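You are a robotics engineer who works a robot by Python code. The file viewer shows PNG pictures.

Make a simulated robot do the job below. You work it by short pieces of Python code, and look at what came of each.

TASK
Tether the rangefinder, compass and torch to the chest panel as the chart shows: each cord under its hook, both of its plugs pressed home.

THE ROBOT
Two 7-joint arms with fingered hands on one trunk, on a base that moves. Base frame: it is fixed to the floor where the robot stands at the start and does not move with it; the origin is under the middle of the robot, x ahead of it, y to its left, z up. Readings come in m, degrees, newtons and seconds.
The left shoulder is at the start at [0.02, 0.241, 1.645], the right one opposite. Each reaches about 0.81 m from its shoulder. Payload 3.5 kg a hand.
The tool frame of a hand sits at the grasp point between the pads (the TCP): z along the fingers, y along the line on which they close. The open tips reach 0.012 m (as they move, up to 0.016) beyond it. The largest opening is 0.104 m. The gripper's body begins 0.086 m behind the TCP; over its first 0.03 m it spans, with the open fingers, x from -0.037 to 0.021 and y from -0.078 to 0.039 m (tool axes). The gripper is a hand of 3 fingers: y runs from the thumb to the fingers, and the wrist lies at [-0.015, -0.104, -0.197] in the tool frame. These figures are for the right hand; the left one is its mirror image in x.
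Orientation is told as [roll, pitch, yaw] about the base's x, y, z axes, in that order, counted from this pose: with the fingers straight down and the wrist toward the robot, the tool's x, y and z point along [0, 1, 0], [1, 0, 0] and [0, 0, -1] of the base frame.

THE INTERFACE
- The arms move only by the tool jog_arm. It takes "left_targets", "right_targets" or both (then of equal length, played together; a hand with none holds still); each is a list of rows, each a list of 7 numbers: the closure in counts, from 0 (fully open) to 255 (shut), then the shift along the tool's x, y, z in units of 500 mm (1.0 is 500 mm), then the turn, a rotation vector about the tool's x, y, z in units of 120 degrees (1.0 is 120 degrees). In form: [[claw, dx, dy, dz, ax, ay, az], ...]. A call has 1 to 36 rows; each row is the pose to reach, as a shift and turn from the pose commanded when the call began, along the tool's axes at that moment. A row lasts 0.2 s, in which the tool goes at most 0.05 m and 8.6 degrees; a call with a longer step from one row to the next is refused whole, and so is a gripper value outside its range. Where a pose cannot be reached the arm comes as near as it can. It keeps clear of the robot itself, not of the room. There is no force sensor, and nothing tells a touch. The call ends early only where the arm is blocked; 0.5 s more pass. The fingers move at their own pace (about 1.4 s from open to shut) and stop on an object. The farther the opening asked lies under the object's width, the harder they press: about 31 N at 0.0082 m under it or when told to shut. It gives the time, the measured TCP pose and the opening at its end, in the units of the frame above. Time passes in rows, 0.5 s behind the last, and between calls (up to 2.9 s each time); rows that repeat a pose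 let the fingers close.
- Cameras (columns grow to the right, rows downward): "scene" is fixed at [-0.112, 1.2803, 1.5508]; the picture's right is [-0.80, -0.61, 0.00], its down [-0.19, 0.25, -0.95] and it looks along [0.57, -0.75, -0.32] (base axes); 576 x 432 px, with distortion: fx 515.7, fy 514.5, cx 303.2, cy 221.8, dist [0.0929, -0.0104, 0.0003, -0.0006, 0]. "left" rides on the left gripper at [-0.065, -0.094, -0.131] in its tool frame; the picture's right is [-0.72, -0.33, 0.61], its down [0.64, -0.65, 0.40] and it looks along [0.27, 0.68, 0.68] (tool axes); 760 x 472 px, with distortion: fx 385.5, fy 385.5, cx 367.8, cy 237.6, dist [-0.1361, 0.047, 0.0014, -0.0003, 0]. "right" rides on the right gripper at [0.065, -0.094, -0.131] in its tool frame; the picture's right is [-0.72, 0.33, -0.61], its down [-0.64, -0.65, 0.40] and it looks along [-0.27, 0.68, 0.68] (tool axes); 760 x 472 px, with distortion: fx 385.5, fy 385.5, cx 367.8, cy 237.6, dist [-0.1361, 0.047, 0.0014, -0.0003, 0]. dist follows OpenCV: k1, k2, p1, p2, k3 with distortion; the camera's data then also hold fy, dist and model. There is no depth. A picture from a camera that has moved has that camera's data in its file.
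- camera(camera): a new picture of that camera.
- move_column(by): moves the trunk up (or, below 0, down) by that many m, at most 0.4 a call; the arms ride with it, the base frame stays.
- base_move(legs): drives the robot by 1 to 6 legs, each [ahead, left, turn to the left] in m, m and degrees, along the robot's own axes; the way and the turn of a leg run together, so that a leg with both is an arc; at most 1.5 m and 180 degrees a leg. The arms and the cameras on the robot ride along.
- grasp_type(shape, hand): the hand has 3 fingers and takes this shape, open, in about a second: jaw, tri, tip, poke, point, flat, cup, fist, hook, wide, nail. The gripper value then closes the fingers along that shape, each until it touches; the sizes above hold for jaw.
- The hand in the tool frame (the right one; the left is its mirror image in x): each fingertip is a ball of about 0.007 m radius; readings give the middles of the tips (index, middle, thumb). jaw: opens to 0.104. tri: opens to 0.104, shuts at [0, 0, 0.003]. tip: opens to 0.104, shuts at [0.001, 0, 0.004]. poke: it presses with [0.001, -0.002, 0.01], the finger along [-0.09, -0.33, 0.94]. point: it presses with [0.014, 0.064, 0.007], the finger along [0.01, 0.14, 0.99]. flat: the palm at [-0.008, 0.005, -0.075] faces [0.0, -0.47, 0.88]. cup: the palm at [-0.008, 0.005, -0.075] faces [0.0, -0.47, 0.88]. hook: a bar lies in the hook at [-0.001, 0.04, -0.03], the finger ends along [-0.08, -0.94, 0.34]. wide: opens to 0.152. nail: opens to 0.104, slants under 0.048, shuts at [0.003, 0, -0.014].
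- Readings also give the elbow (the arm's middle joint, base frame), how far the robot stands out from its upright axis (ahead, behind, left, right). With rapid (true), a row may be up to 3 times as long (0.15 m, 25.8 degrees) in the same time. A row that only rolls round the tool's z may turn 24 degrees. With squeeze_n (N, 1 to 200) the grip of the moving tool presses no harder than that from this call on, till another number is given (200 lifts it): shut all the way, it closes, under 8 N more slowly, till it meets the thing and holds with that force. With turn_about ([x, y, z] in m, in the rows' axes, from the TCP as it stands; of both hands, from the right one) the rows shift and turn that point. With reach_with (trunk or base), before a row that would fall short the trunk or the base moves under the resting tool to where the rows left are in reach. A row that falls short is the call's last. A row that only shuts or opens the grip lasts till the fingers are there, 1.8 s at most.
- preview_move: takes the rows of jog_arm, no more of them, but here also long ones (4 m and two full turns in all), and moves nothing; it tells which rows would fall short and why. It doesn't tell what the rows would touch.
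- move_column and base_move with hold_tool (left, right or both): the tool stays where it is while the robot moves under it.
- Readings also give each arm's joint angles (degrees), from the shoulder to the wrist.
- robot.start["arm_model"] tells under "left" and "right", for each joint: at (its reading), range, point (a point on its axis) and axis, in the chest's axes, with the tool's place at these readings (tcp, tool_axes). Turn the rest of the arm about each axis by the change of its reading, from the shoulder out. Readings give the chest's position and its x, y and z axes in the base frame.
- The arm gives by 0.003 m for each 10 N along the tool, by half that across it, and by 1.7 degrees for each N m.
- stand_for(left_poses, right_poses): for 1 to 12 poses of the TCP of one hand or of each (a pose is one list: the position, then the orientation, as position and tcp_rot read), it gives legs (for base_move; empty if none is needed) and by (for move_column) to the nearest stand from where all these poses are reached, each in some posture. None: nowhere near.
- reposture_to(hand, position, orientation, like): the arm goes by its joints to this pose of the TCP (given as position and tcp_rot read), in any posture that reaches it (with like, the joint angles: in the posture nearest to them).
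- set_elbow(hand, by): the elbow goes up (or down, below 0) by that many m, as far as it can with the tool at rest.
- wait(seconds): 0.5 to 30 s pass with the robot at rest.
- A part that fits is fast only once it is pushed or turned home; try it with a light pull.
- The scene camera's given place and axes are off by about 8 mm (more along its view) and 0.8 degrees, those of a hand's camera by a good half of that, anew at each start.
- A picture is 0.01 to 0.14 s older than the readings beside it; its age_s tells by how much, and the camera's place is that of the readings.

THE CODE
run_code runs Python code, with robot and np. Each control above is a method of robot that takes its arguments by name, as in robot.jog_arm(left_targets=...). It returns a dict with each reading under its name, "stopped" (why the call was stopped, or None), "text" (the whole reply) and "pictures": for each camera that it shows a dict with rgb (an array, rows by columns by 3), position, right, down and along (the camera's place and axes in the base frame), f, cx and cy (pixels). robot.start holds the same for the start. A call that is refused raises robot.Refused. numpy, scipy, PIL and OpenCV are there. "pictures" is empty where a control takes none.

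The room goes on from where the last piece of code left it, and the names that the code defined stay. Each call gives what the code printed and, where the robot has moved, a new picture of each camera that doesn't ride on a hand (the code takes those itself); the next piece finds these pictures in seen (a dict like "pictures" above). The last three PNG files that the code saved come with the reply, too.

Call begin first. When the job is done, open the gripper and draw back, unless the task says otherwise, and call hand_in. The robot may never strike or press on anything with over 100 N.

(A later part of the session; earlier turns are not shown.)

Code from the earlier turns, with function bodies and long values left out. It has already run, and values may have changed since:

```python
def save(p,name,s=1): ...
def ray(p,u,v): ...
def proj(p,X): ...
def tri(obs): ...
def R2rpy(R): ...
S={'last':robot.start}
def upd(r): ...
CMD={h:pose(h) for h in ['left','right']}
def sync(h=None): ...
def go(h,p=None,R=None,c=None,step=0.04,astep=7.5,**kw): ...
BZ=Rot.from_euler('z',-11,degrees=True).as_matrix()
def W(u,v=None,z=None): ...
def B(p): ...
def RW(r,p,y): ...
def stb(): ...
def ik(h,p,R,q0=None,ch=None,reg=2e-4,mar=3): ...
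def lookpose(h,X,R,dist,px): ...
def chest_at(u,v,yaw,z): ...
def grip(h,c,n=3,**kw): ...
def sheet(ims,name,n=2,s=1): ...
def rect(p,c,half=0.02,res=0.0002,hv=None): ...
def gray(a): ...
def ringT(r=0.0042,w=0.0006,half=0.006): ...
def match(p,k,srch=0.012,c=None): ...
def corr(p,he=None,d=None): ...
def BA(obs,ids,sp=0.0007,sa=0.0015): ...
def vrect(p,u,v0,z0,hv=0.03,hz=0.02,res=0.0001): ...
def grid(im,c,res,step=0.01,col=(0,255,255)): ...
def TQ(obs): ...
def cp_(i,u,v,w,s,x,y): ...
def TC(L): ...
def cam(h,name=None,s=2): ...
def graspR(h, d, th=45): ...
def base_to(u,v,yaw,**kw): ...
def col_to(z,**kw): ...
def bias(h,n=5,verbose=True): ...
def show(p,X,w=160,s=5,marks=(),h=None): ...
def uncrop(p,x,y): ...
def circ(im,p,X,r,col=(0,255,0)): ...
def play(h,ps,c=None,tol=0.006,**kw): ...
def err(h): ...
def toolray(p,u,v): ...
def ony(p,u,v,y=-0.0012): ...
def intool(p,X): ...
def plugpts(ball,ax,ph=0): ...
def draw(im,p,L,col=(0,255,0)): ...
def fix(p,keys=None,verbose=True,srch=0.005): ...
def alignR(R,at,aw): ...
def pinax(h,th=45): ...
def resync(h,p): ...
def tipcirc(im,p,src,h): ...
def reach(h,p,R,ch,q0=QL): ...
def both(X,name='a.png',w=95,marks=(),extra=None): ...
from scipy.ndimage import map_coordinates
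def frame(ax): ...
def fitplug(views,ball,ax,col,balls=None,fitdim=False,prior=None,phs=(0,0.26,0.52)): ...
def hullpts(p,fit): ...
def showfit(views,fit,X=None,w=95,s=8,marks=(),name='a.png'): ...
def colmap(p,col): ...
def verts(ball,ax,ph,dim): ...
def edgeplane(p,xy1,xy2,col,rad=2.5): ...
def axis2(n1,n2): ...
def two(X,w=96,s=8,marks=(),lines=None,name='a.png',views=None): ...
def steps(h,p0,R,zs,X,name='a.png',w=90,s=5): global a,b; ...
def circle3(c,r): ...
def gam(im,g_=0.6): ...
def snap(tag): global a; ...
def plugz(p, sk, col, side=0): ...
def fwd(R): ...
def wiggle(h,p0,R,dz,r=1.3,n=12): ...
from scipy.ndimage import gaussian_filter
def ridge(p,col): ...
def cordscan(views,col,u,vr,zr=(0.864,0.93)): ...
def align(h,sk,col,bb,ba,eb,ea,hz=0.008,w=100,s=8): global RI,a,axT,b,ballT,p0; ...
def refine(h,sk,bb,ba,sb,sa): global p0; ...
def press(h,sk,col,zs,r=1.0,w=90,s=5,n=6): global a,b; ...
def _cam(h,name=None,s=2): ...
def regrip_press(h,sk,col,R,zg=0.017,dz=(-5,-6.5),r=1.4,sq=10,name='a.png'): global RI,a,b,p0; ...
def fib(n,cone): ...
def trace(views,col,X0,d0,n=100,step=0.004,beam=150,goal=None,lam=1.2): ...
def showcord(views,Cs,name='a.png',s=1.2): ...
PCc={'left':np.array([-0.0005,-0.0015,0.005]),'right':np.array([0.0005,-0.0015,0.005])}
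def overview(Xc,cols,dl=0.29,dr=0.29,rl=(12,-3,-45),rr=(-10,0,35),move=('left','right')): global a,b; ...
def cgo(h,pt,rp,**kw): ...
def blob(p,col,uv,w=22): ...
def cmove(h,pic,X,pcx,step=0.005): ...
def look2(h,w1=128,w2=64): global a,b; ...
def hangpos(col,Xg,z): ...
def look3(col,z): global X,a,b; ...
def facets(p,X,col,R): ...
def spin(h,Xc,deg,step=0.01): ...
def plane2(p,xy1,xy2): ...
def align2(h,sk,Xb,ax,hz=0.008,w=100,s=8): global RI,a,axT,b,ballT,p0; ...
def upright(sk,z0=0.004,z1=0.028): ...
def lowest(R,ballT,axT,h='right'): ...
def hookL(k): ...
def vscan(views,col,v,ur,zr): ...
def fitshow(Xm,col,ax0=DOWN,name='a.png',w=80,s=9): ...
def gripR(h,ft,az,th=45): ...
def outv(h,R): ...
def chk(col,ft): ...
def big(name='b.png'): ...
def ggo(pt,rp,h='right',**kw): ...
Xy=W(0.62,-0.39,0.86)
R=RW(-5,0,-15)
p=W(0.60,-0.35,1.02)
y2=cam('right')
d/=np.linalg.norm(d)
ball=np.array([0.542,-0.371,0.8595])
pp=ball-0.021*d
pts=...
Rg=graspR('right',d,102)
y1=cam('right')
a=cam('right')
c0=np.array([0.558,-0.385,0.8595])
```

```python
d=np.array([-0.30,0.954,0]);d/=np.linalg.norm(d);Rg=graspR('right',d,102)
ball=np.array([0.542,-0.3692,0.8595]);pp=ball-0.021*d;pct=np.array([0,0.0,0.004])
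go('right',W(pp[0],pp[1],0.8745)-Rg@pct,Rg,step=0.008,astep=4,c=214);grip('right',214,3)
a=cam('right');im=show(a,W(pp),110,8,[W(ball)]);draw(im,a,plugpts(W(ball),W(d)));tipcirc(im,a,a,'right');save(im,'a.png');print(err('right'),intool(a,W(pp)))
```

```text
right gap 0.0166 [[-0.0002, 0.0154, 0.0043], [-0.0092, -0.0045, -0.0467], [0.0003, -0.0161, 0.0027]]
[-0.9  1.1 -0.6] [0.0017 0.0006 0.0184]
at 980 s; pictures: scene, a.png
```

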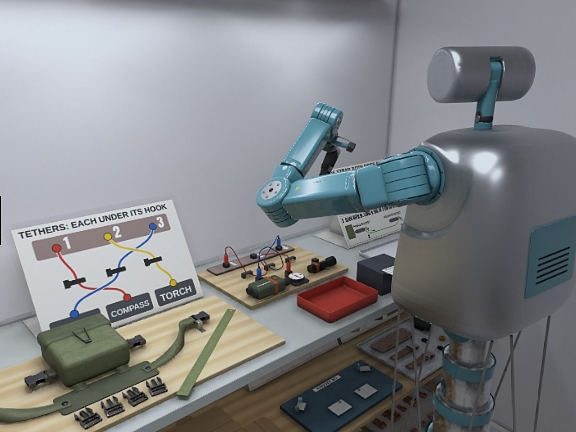

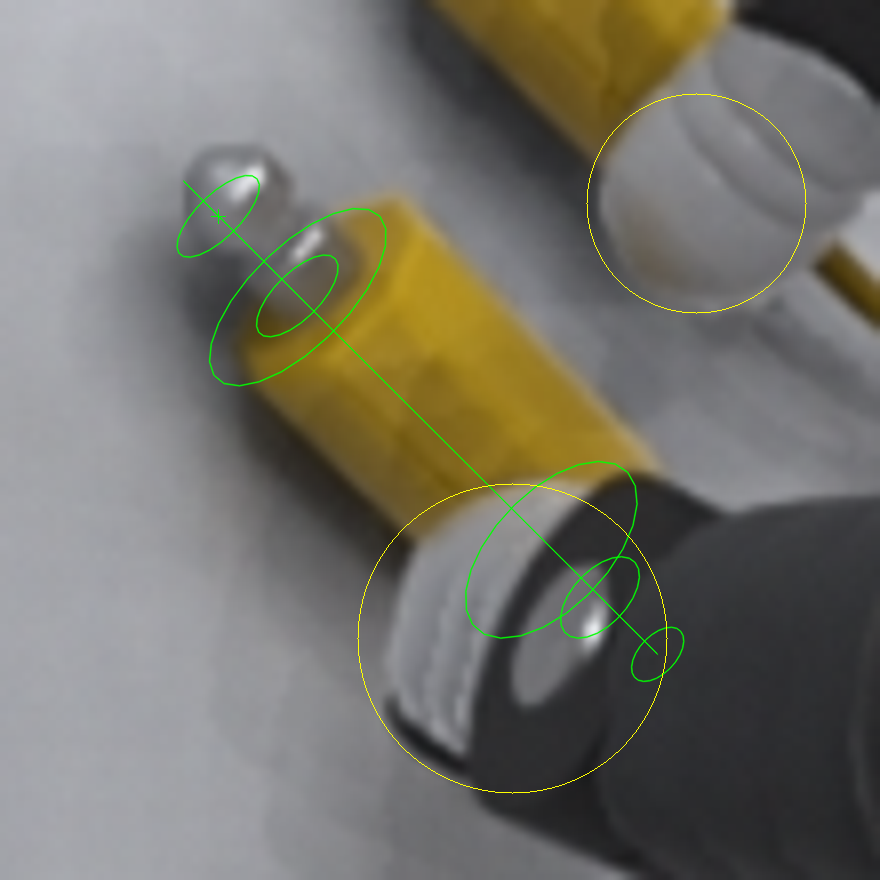

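```python
go('right',W(pp[0],pp[1],0.8745)-Rg@pct+Rg[:,1]*0.0014,Rg,step=0.004)
go('right',W(pp[0],pp[1],0.862)-Rg@pct+Rg[:,1]*0.0014,Rg,step=0.004);print(err('right'))
a0=cam('right')
grip('right',255,5,squeeze_n=5)
a1=cam('right')
go('right',CMD['right'][0]+[0,0,0.02],None,step=0.005)
a=cam('right');print(S['last']['right_finger_gap'],S['last']['right_fingertips'])
sheet([show(p,p['tcp'][0],120,4) for p in (a0,a1,a)],'a.png',3)
```

```text
[ 0.3  1.8 -0.8]
right gap 0.0098 [[0.0014, 0.0094, 0.004], [-0.0091, -0.0031, -0.0556], [0.0001, -0.0143, 0.003]]
0.0085 [[0.0008, 0.0114, 0.0044], [-0.0084, -0.0026, -0.0532], [0.0004, -0.0141, 0.0032]]
at 984 s; pictures: scene, a.png
```

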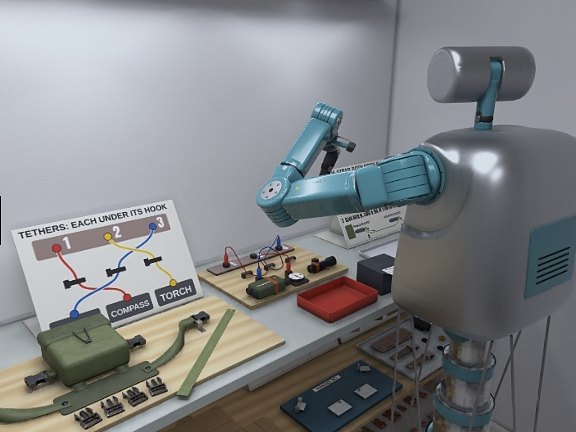

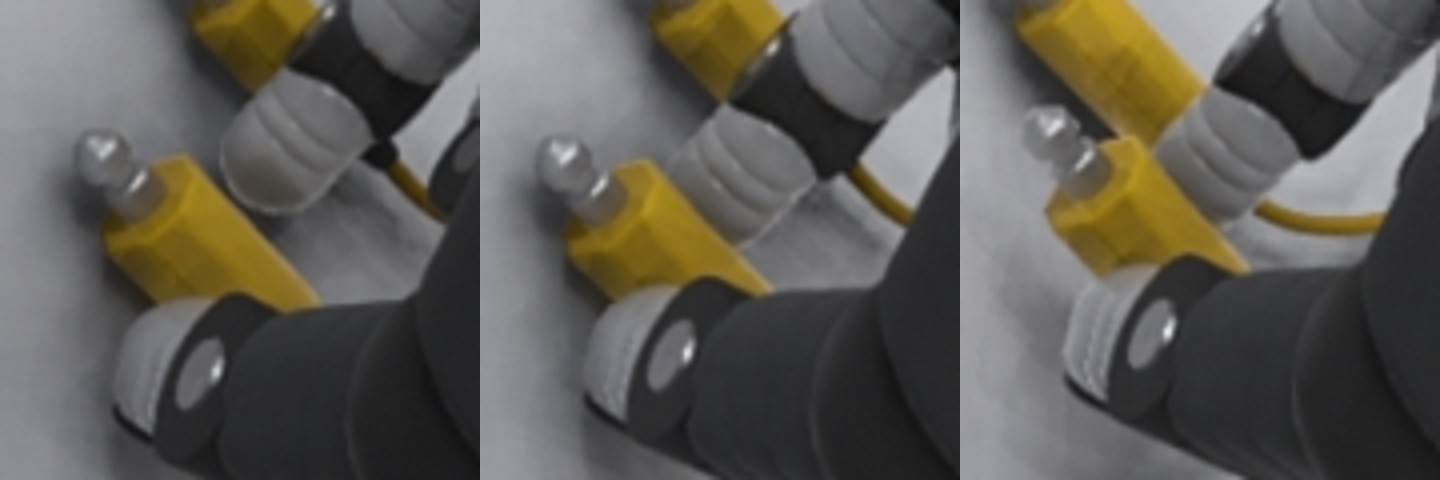

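```python
go('right',W(0.57,-0.385,1.0),None,step=0.012)
go('left',W(0.56,0.40,1.10),RW(35,0,-55),c=180)
col_to(1.55)
go('right',W(0.60,-0.33,1.36),RW(-5,0,20),step=0.012);print(B(S['last']['right_elbow']))
a=cam('right');stb();save(a,'a.png')
```

```text
NOTE ['left hand out of reach, approached as far as the arm can: row 5 (row 5: joint 4 at its end (1 is at the shoulder); short by 0.025 m and 2.0 degrees)']
DEV left [ 51.8 -74.8  34.5] 8.2
[ 0.223  -0.3702  1.5194]
left B [0.6113 0.3247 1.3826] [ 27.2  -0.8 -57.5] gap 0.0298 tip q [50.9, 50.8, -40.6, 139.1, 50.3, -89.0, 6.4] elb [0.427 0.614 1.436]
right B [ 0.5999 -0.329   1.3613] [-5.  -0.4 19.9] gap 0.0084 tip q [45.8, 81.6, -38.0, 97.5, 89.3, -61.3, -14.8] elb [ 0.223 -0.37   1.519]
t 994.4 base [0.195  0.1692] -4.9 chest [0.1929 0.1707 1.547 ] [0.9599, -0.2803, -0.0028] [-0.644, 0.111] [0.496, 0.24, 0.536, 0.596]
at 995 s; pictures: scene, a.png
```

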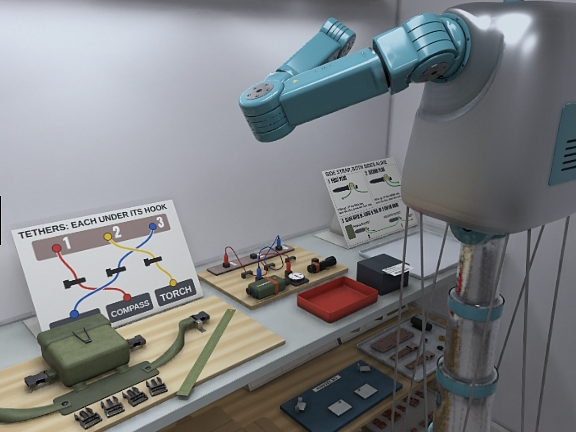

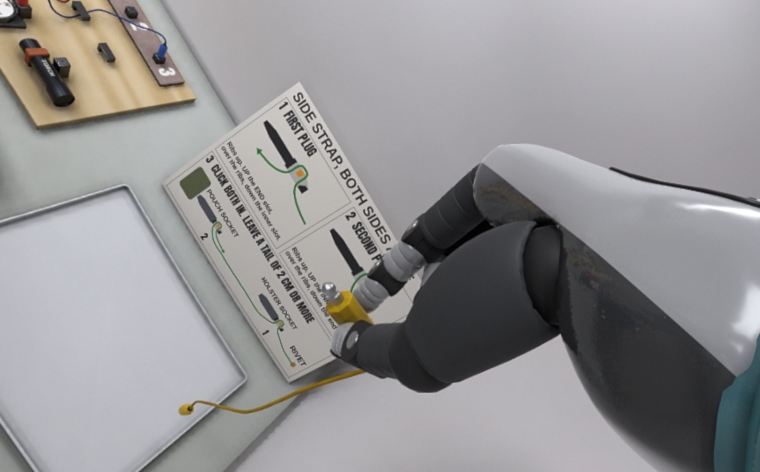

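```python
RT=RW(45,0,-72)
for X,rp in [((0.66,0.17,1.44),(0,0,95)),((0.66,0.17,1.44),(-10,0,90)),((0.64,0.0,1.44),(0,0,70))]:
    q,e1,e2,pts=ik('right',W(X),RW(*rp));print(X,rp,q.round(0),round(e1,4),'elb',B(pts[3]).round(3),'wr',B(pts[5]).round(3))
go('left',W(0.64,0.32,1.12),RW(45,0,-65))
go('right',W(0.63,-0.15,1.44),RW(0,0,45),step=0.015)
go('right',W(0.66,0.02,1.44),RW(0,0,75),step=0.012)
go('right',W(0.66,0.17,1.44),RW(0,0,92),step=0.01)
go('left',W(0.625,0.18,1.075),RT,step=0.02)
upd(robot.wait(seconds=6))
b=fix(cam('left'));a=fix(cam('right'));stb();save(np.hstack([b['rgb'],a['rgb']]),'a.png')
```

```text
(0.66, 0.17, 1.44) (0, 0, 95) [ 83.   5. -56.  65.  94. -89. -42.] 0.0 elb [ 0.491 -0.102  1.525] wr [0.684 0.067 1.637]
(0.66, 0.17, 1.44) (-10, 0, 90) [ 81.  11. -59.  81.  87. -81. -33.] 0.0 elb [ 0.485 -0.134  1.516] wr [0.641 0.066 1.637]
(0.64, 0.0, 1.44) (0, 0, 70) [ 76.  37. -51.  94.  94. -86. -21.] 0.0 elb [ 0.426 -0.255  1.501] wr [ 0.618 -0.103  1.637]
fix ['to', 'n3', 'cc'] [-0.1 -1.4 -0.4] [-0.12  0.04  0.04] res 0.325
fix ['n1', 'n2', 'cc', 'btn'] [ 0.6  0.5 -0. ] [ 0.05 -0.07  0.02] res 0.15
left B [0.6236 0.1813 1.0771] [ 45.1   0.1 -72. ] gap 0.0297 tip q [19.4, 22.1, -65.1, 95.6, -18.5, -45.4, 0.0] elb [0.348 0.487 1.281]
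right B [0.6603 0.1697 1.4438] [-0.1 -0.2 91.5] gap 0.0 tip q [81.1, 5.0, -53.2, 67.1, 90.0, -89.7, -37.9] elb [ 0.489 -0.101  1.516]
t 1017.2 base [0.195  0.1692] -4.9 chest [0.1925 0.1707 1.5492] [0.9599, -0.2803, -0.0026] [-0.644, 0.111] [0.546, 0.24, 0.4, 0.32]
at 1017 s; pictures: scene, a.png
```

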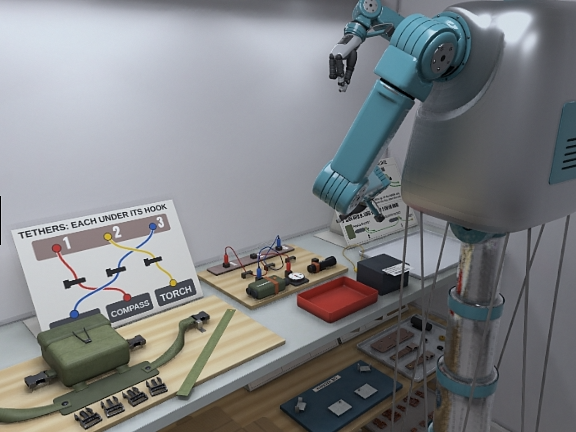

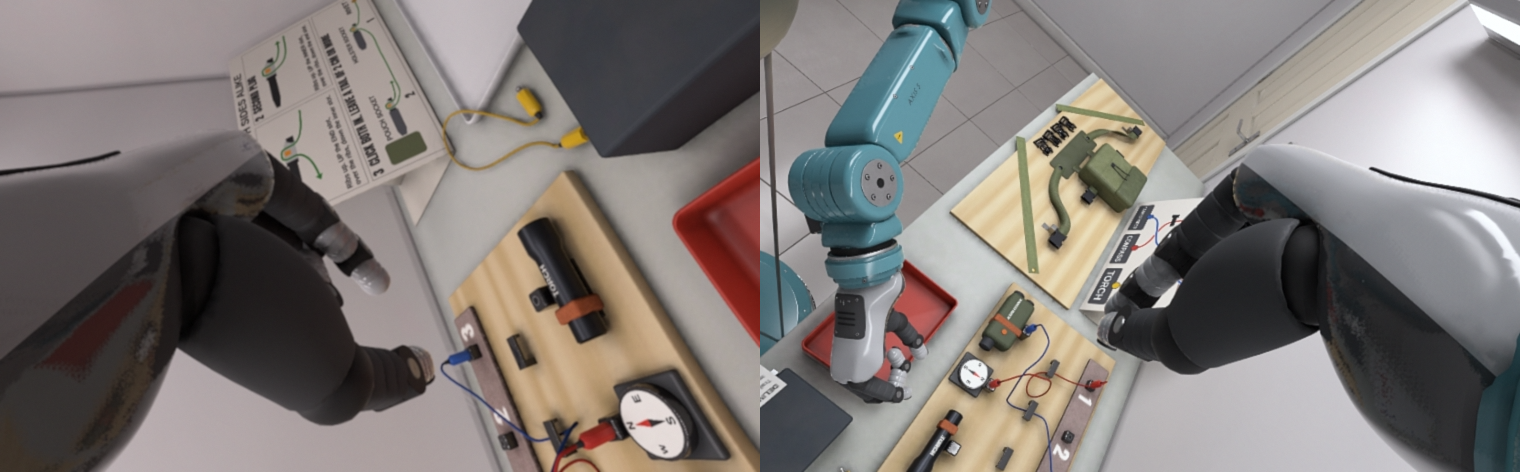

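```python
go('left',W(0.64,0.33,1.25),RW(25,0,-60))
go('right',W(0.70,0.02,1.30),RW(0,0,30),c=195)
col_to(1.33)
Xy=W(0.70,0.0,0.86)
Rv=RW(0,0,35);go('right',lookpose('right',Xy,Rv,0.28,(220,230)),Rv,step=0.03)
Rv=RW(10,0,-55);pv=lookpose('left',Xy,Rv,0.33,(540,180));print(B(pv),ik('left',pv,Rv)[1]);go('left',pv,Rv,step=0.03)
b=fix(cam('left'));a=fix(cam('right'));big('a.png');stb()
c0=np.array([0.70,0.0,0.855]);sheet([grid(rect(p,c0,0.14,0.0004,0.14),c0,0.0004,0.05) for p in (b,a)],'b.png')
```

```text
[0.7018 0.131  1.017 ] 6.776408103608025e-06
nofix ['to']
fix ['to', 'n2', 'n3'] [ 0.3 -0.3  0.1] [-0.   -0.01 -0.05] res 0.05
left B [0.7007 0.1325 1.0162] [  9.8   0.3 -54.7] gap 0.0297 tip q [48.5, 12.9, -51.5, 93.1, 32.6, -75.3, 2.6] elb [0.478 0.432 1.134]
right B [ 0.6934 -0.0927  0.9655] [-0.1  0.1 34.6] gap 0.0261 tip q [40.8, 39.9, -42.5, 89.9, 58.3, -59.8, -9.9] elb [ 0.356 -0.266  1.148]
t 1028.4 base [0.195  0.1692] -4.9 chest [0.2098 0.1682 1.3291] [0.9587, -0.28, -0.0499] [-0.424, 0.33] [0.571, 0.24, 0.356, 0.497]
at 1028 s; pictures: scene, a.png, b.png
```

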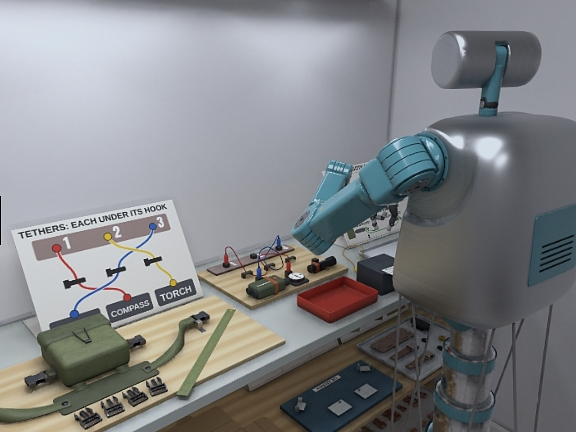

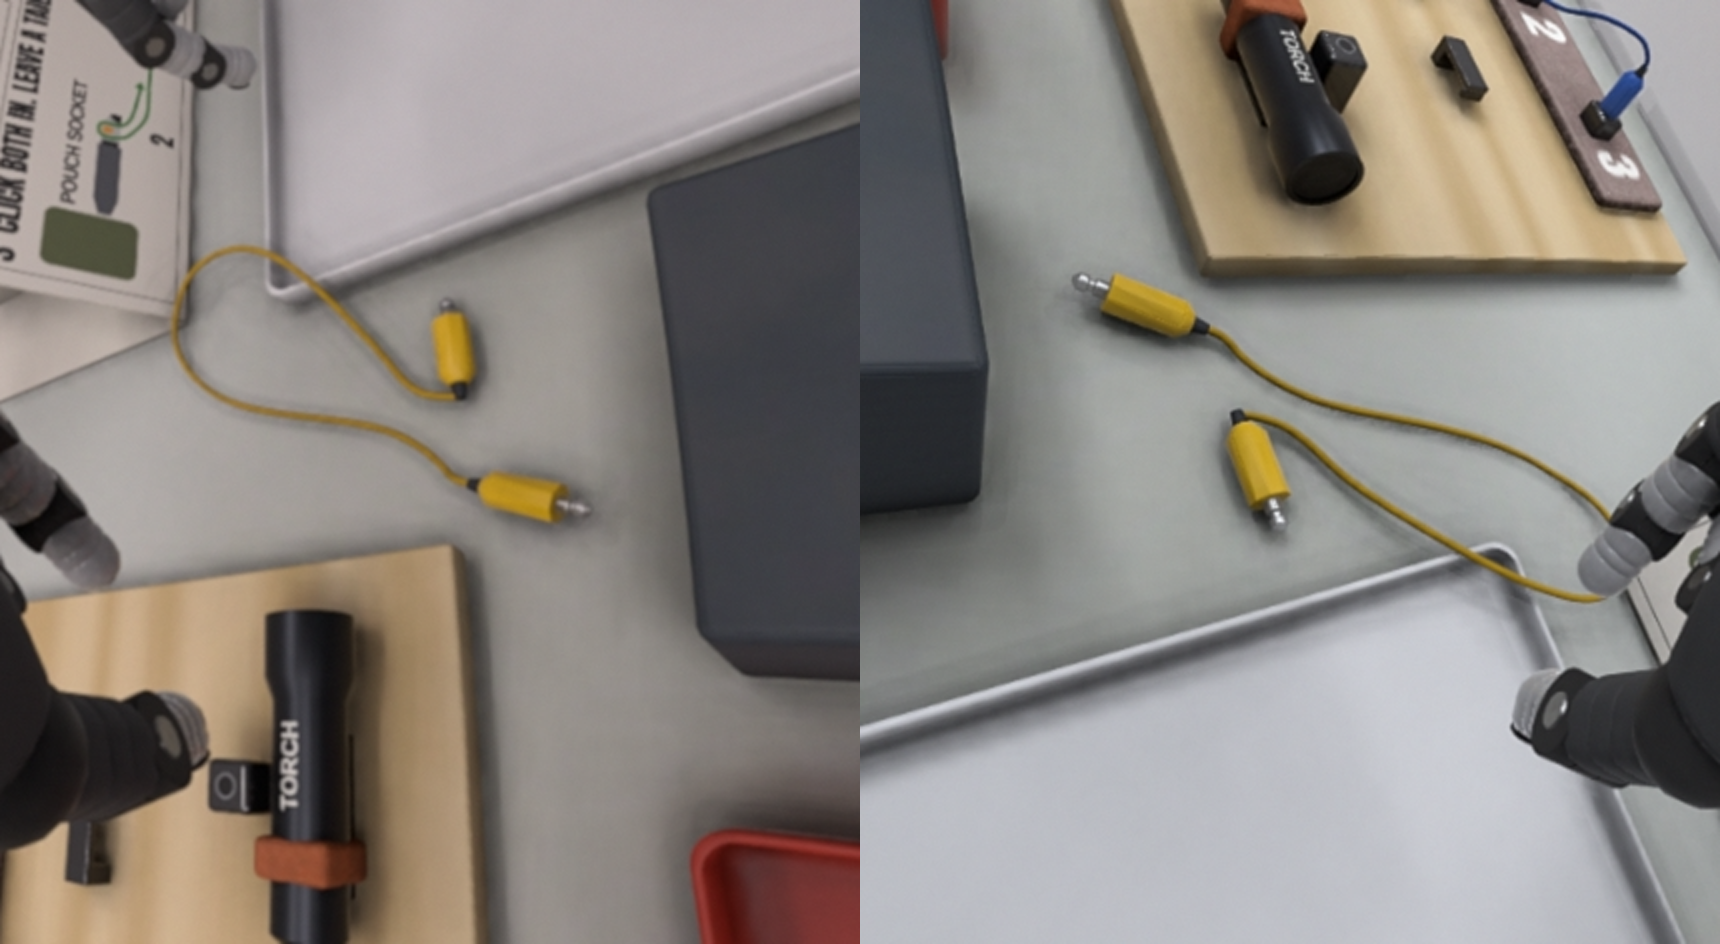

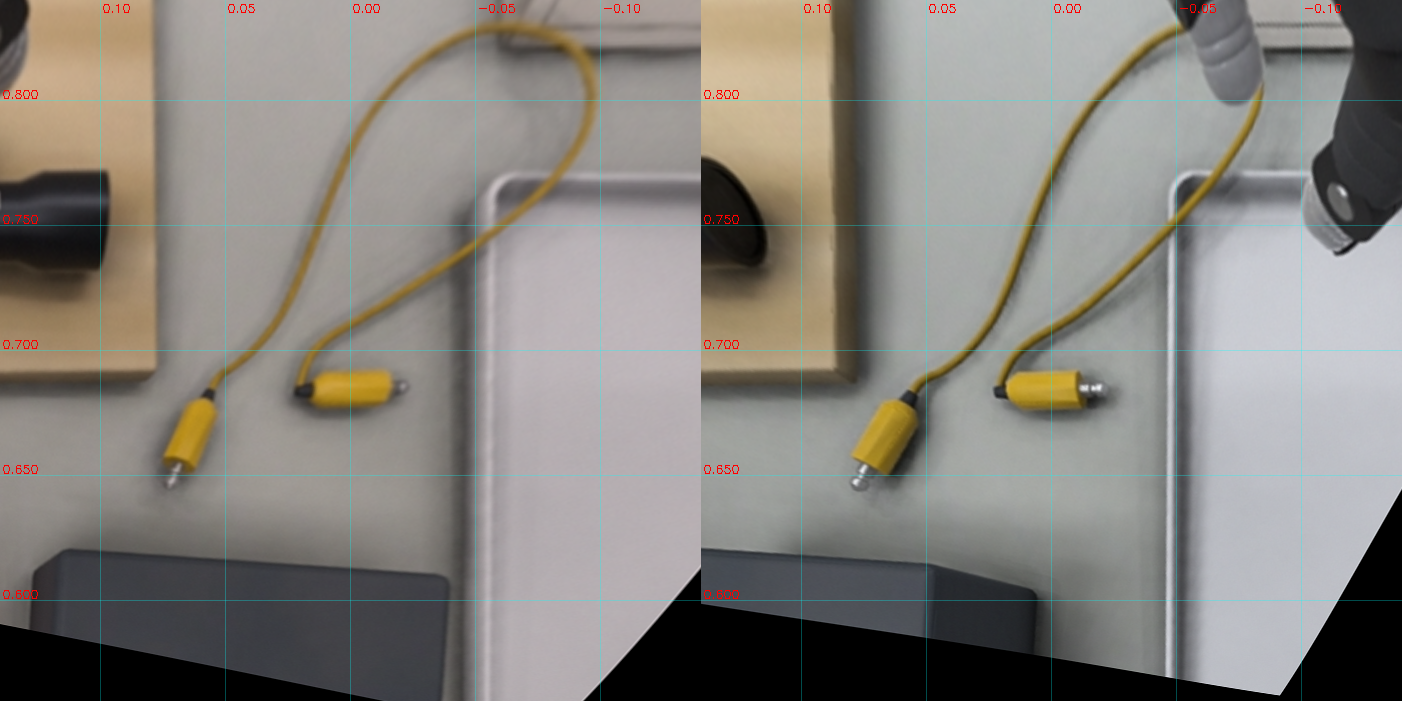

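```python
for u in np.arange(0.72,0.81,0.01): print(cordscan([b,a],'yellow',u,(-0.10,-0.015-(u-0.72)*0.45),(0.85,0.90)))
print(B(tri([(b,330+270/2,280/2),(a,(1497-860)/2,546/2)])[0]))
two(W(0.785,-0.075,0.868),w=100,s=7)
```

```text
(array([ 0.72 , -0.016,  0.854]), 0.165)
(array([ 0.73  , -0.0325,  0.86  ]), 0.145)
(array([ 0.74 , -0.047,  0.864]), 0.052)
(array([ 0.75  , -0.0595,  0.8685]), 0.093)
(array([ 0.76  , -0.069 ,  0.8715]), 0.027)
(array([ 0.77  , -0.0765,  0.8705]), 0.028)
(array([ 0.78  , -0.0535,  0.8995]), 0.033)
(array([ 0.79  , -0.0555,  0.8915]), 0.014)
(array([ 0.8 , -0.1 ,  0.85]), 0.0)
(array([ 0.81, -0.1 ,  0.85]), 0.0)
[ 0.7559 -0.0522  0.8701]
at 1028 s; pictures: a.png
```

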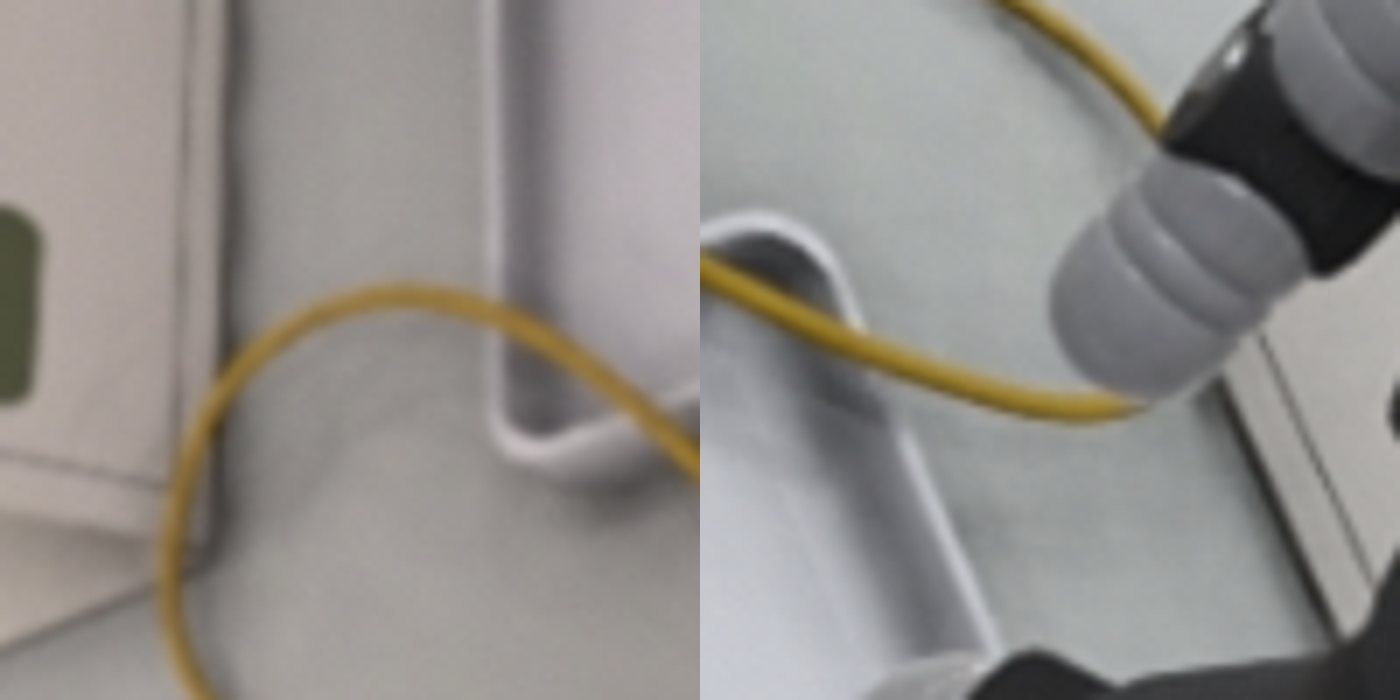

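```python
a1=a
Rv=RW(-10,0,60);pv=lookpose('right',W(0.785,-0.07,0.868),Rv,0.21,(260,260));print(B(pv));go('right',pv,Rv,step=0.02);a=cam('right')
def epi(p1,uv,views,col,zr):
    o,dv=ray(p1,*uv);zz=np.arange(zr[0],zr[1],0.0002);X=o+np.outer((zz-o[2])/dv[2],dv);s_=np.ones(len(X))
    for p in views:
        q=proj(p,X);s_*=np.clip(map_coordinates(gaussian_filter(colmap(p,col),1.2),[q[:,1],q[:,0]],order=1),0,None)
    k=np.argmax(s_);return B(X[k]).round(4),round(float(s_[k]),3)
for xy in [(600,381),(550,344),(500,317),(450,301),(400,296),(350,303),(300,326),(250,364)]: print(xy,epi(b,uncrop(b,*xy)[1:],[a],'yellow',(0.85,0.89)),epi(b,uncrop(b,*xy)[1:],[a1],'yellow',(0.85,0.89)))
save(a,'a.png')
```

```text
[ 0.8073 -0.1054  0.9222]
(600, 381) (array([ 0.7463, -0.0546,  0.8666]), 0.719) (array([ 0.7458, -0.0539,  0.8674]), 0.584)
(550, 344) (array([ 0.752 , -0.0615,  0.8692]), 0.723) (array([ 0.7518, -0.0611,  0.8696]), 0.613)
(500, 317) (array([ 0.7588, -0.068 ,  0.8706]), 0.697) (array([ 0.759 , -0.0684,  0.8702]), 0.551)
(450, 301) (array([ 0.7665, -0.0739,  0.871 ]), 0.665) (array([ 0.7661, -0.0734,  0.8716]), 0.527)
(400, 296) (array([ 0.7751, -0.0789,  0.8706]), 0.638) (array([ 0.7751, -0.0789,  0.8706]), 0.533)
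(350, 303) (array([ 0.7843, -0.0824,  0.8698]), 0.617) (array([ 0.7843, -0.0824,  0.8698]), 0.559)
(300, 326) (array([ 0.7942, -0.0836,  0.8686]), 0.606) (array([ 0.7955, -0.085 ,  0.867 ]), 0.073)
(250, 364) (array([ 0.8045, -0.0822,  0.8672]), 0.657) (array([ 0.8149, -0.0938,  0.8544]), 0.008)
at 1030 s; pictures: scene, a.png
```

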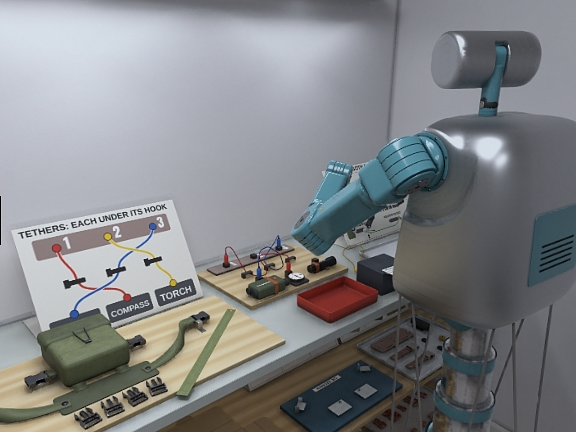

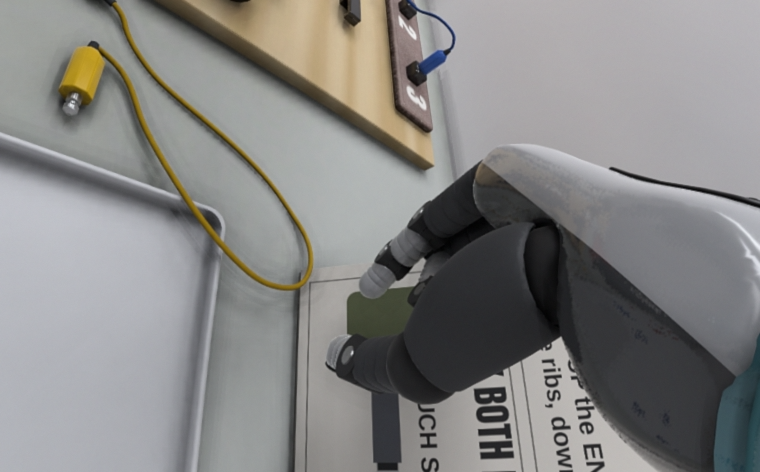

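```python
Xc=np.array([0.7843,-0.0824,0.8698]);resync('right',a)
cgo('right',Xc+[0,0,0.025],(-5,0,70),step=0.01,c=208)
cgo('right',Xc-[0,0,0.0015],(-5,0,70),step=0.005)
b=cam('left');a=cam('right');Xq=a['tcp'][0]+a['tcp'][1]@PCc['right'];print(B(Xq),intool(a,W(Xc)))
im=show(a,Xq,100,7,[Xq,W(Xc)]);tipcirc(im,a,a,'right');i2=show(b,Xq,70,10,[Xq,W(Xc)]);tipcirc(i2,b,a,'right');save(np.hstack([i2,im]),'a.png')
```

```text
NOTE ['right hand out of reach, approached as far as the arm can: row 1 (row 1: the arm is stretched; short by 0.004 m and 1.0 degrees)']
DEV right [ 20.4 -21.8  19.8] 10.1
NOTE ['right hand out of reach, approached as far as the arm can: row 2 (row 2: the arm is stretched; short by 0.005 m and 0.0 degrees)']
DEV right [ 16.2 -21.4  41.4] 10.1
[ 0.8006 -0.1039  0.9097] [0.0314 0.0096 0.0403]
at 1032 s; pictures: scene, a.png
```

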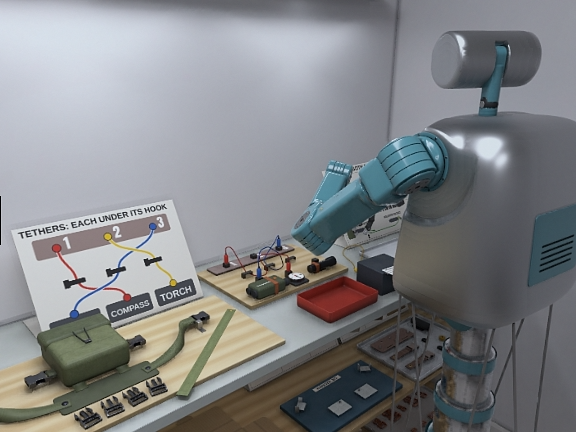

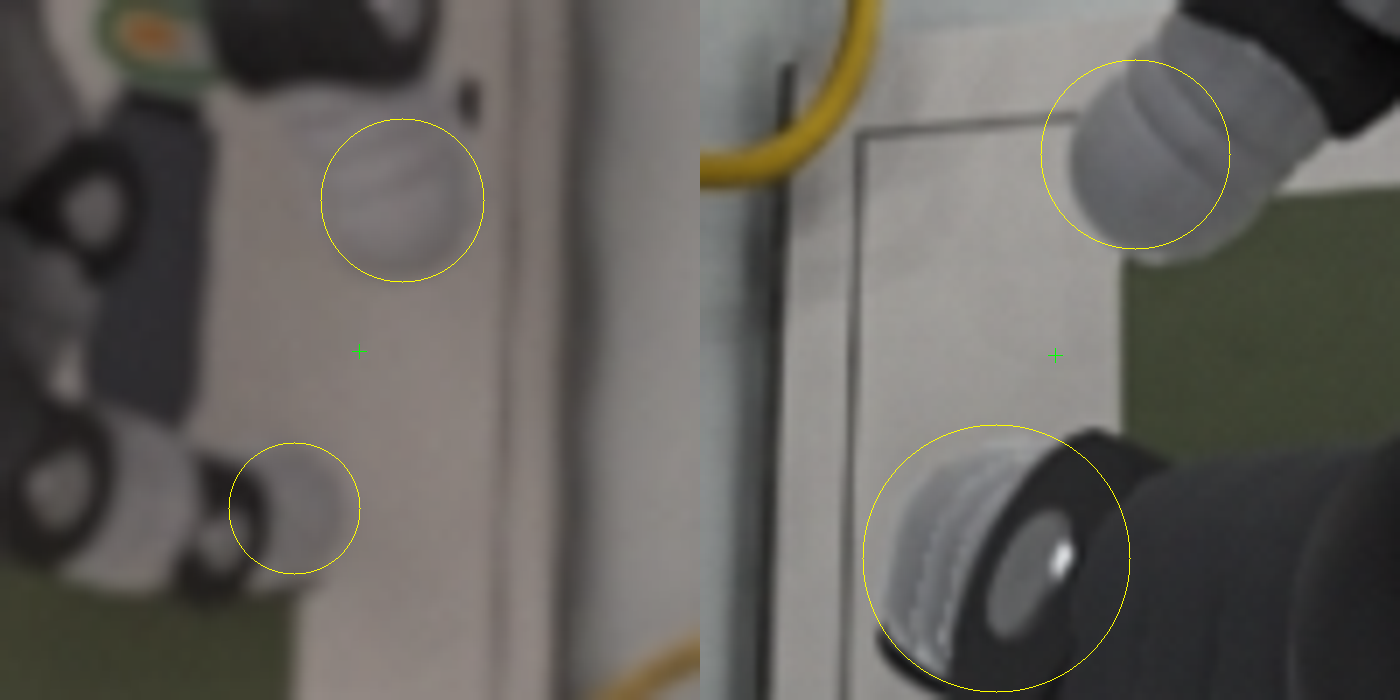

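```python
sync()
go('right',W(0.775,-0.09,0.93),RW(-10,0,60),step=0.01)
col_to(1.22,hold_tool='both');base_to(0.195,0.17,3,hold_tool='both');stb()
print(ik('right',W(Xc)+[0,0,0.004],RW(-5,0,70))[:2])
cgo('right',Xc+[0,0,0.025],(-5,0,70),step=0.01,c=208)
b=cam('left');a=cam('right')
Xs=[epi(a,uv,[b],'yellow',(0.85,0.89)) for uv in [proj(a,W(Xc))[0]]];print(Xs)
two(W(Xc),w=100,s=7,marks=[W(Xc),W(0.7751,-0.0789,0.8706),W(0.7942,-0.0836,0.8686)])
```

```text
left B [0.7005 0.1328 1.0159] [  9.8   0.3 -54.7] gap 0.0297 tip q [63.9, 2.2, -50.2, 94.4, 38.5, -88.9, 3.4] elb [0.505 0.413 1.071]
right B [ 0.7771 -0.0892  0.9295] [-10.3   0.   60.2] gap 0.0172 tip q [53.4, 47.2, -40.1, 85.9, 74.7, -65.9, -39.6] elb [ 0.447 -0.266  1.084]
t 1037.1 base [0.19   0.1725] 2.6 chest [0.2329 0.1718 1.2213] [0.9827, -0.1444, -0.1155] [-0.315, 0.439] [0.608, 0.24, 0.307, 0.524]
(array([ 55.0148,  38.4413, -40.6497,  66.3887,  82.1315, -69.389 , -60.8066]), np.float64(6.207171906092548e-06))
[(array([ 0.7839, -0.0826,  0.8704]), 0.254)]
at 1038 s; pictures: scene, a.png
```

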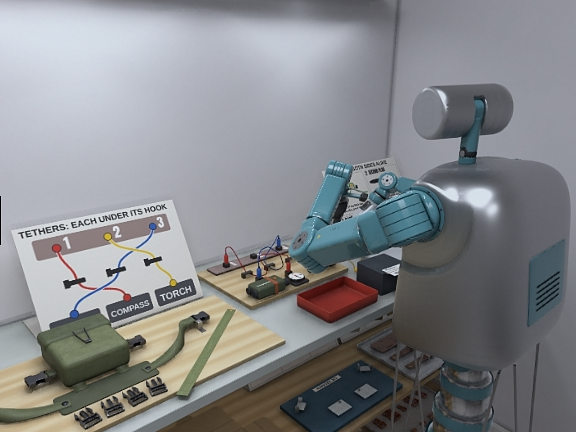

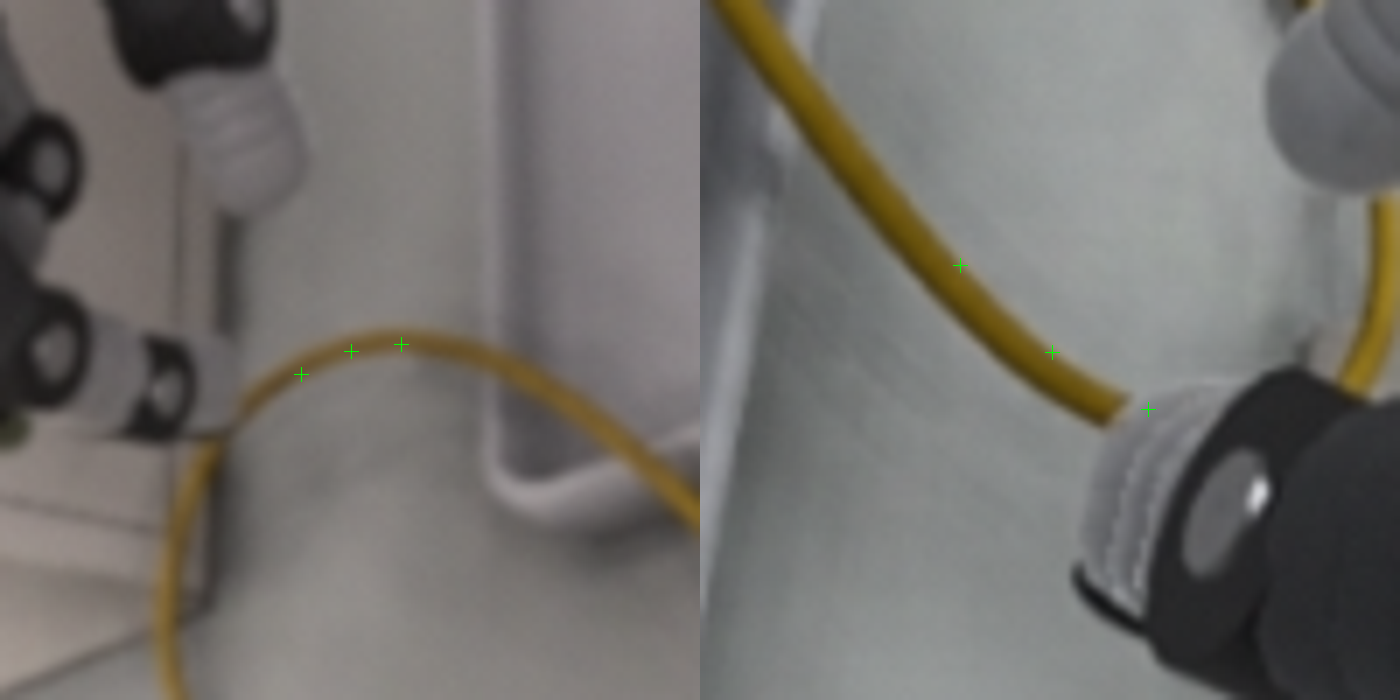

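```python
resync('right',a)
cgo('right',Xc+[0,-0.0005,-0.0022],(-5,0,70),step=0.005)
a0=cam('right')
grip('right',255,5,squeeze_n=8)
cgo('right',Xc+[-0.01,0.005,0.035],(-5,0,66),step=0.005)
b=cam('left');a=cam('right');Xq=a['tcp'][0]+a['tcp'][1]@PCc['right']
sheet([show(a0,a0['tcp'][0],100,5),show(a,Xq,100,5),show(b,Xq,50,10)],'a.png',3)
```

```text
right gap 0.0002 [[0.0023, 0.0034, 0.0044], [-0.0089, -0.0025, -0.0525], [0.0003, -0.0065, 0.0038]]
at 1044 s; pictures: scene, a.png
```

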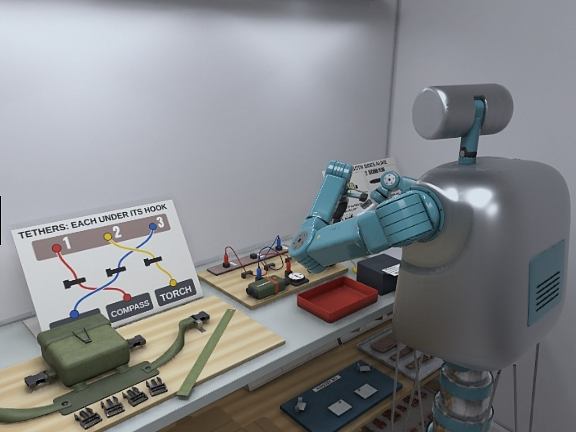

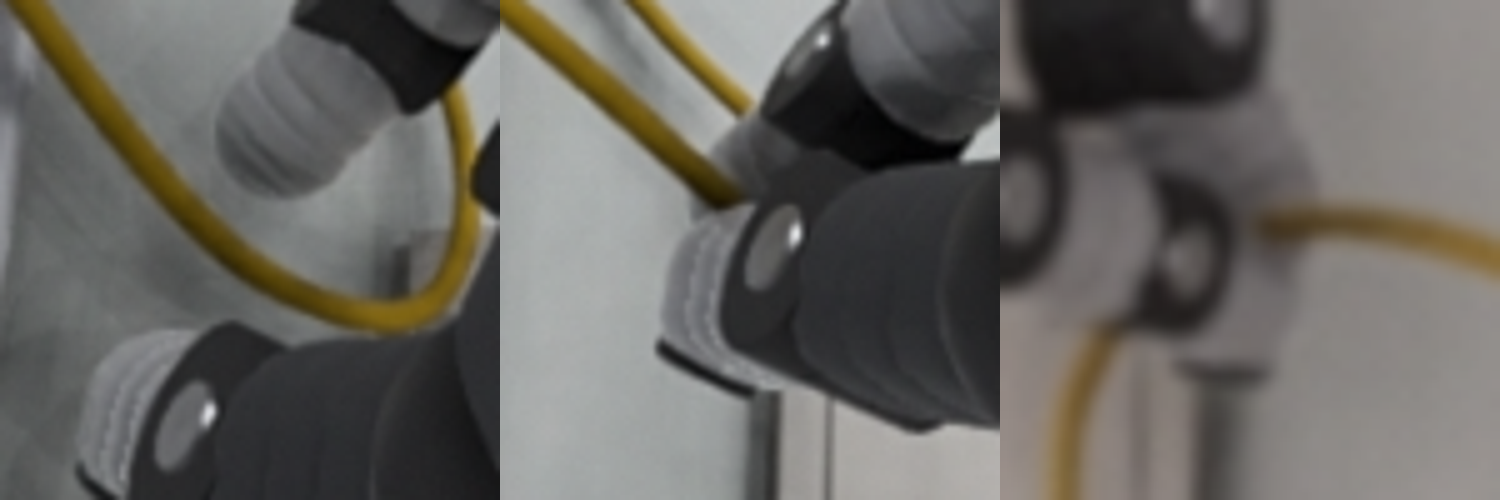

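```python
go('left',W(0.66,0.30,1.10),RW(25,0,-55))
cgo('right',(0.735,-0.02,1.0),(-5,0,45),step=0.008)
cgo('right',(0.71,0.01,1.10),(0,0,20),step=0.008)
col_to(1.40)
cgo('right',(0.71,0.04,1.29),(0,0,-20),step=0.008)
go('left',W(0.62,0.12,1.07),RW(45,0,-50),c=180)
upd(robot.wait(seconds=5))
b=fix(cam('left'));a=fix(cam('right'));stb();save(np.hstack([b['rgb'],a['rgb']]),'a.png')
```

```text
fix ['to', 'n1', 'n3', 'cc'] [ 0.1 -0.2 -0.4] [-0.06  0.07  0.08] res 0.25
fix ['s2', 'n2', 'n3'] [ 0.3 -0.7  0. ] [-0.05 -0.02 -0.04] res 0.025
left B [0.62   0.1213 1.0725] [ 44.9  -0.1 -50. ] gap 0.0297 tip q [50.3, 0.6, -86.9, 98.5, -5.8, -89.7, 21.8] elb [0.438 0.396 1.203]
right B [0.709  0.0389 1.2972] [  0.2   0.1 -20.2] gap 0.0002 tip q [80.2, 26.4, -57.3, 102.4, 43.9, -115.4, 75.2] elb [ 0.513 -0.167  1.358]
t 1065.5 base [0.19   0.1725] 2.6 chest [0.1998 0.1705 1.4015] [0.9891, -0.1454, -0.0238] [-0.495, 0.259] [0.557, 0.24, 0.294, 0.425]
at 1066 s; pictures: scene, a.png
```

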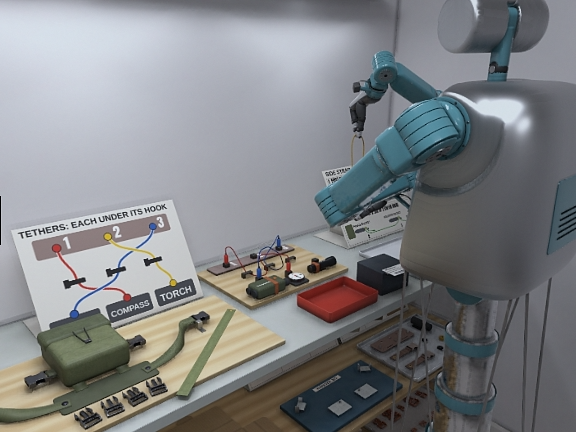

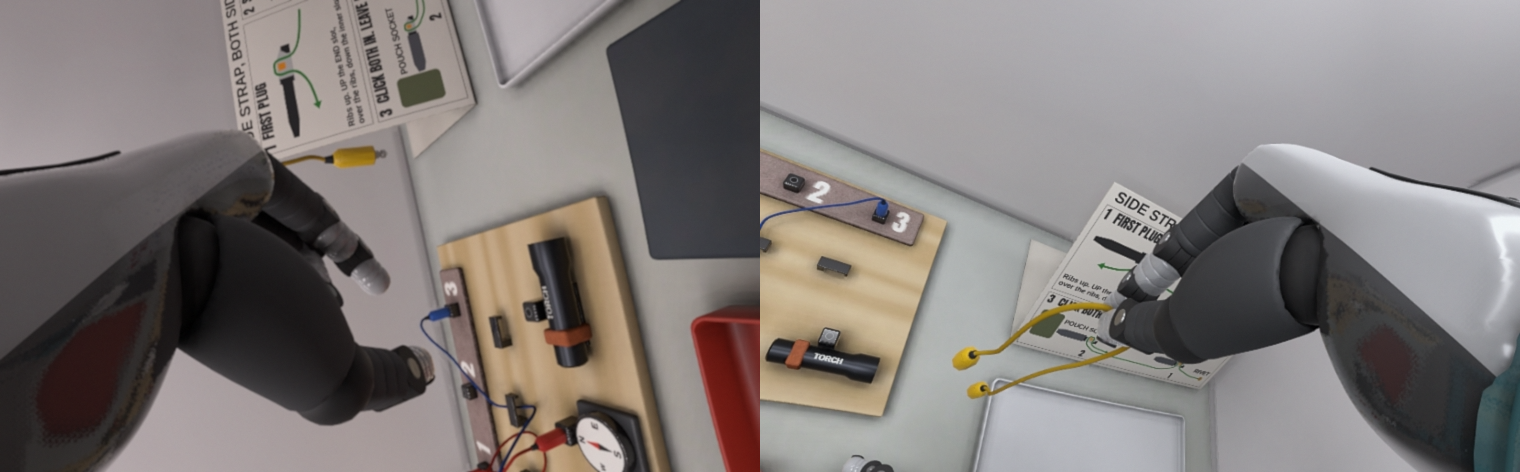

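```python
cgo('right',(0.72,0.085,1.285),(0,0,-15),step=0.008);upd(robot.wait(seconds=4))
b=fix(cam('left'));a=fix(cam('right'))
ua=blob(a,'yellow',(217,388),11);X,s_=epi(a,ua,[b],'yellow',(0.99,1.08));print(X,s_);X=W(X)
ub=blob(b,'yellow',proj(b,X)[0],30);Xm,e=tri([(b,*ub),(a,*ua)]);print(B(Xm),e)
ft=fitshow(Xm,'yellow',w=72,s=10)
for az in (-45,-65):
    R=gripR('left',ft,az);q,e1,e2,pts=ik('left',ft[0]-ft[1]*0.023,R);print(R2rpy(BZ.T@R),q.round(0),round(e1,4))
```

```text
fix ['to', 'n1', 'n3', 'cc'] [ 0.1 -0.2 -0.4] [-0.06  0.07  0.08] res 0.25
fix ['s2', 'n1', 'n2', 'n3'] [-0.  -0.3 -0.5] [-0.03  0.03 -0.03] res 0.175
[0.719  0.0718 1.048 ] 0.878
[0.7207 0.0689 1.0392] [0.0006 0.0006]
ball [0.7228 0.0672 1.0192] axis [ 0.0312 -0.0176 -0.9994] flat azimuth mod45 34.4 q 0.73
[ 45.9076  -1.841  -55.6239] [ 55. -11. -86.  64.  -3. -61.  20.] 0.0
[ 45.9076  -1.841  -55.6239] [ 55. -11. -86.  64.  -3. -61.  20.] 0.0
at 1071 s; pictures: scene, a.png
```

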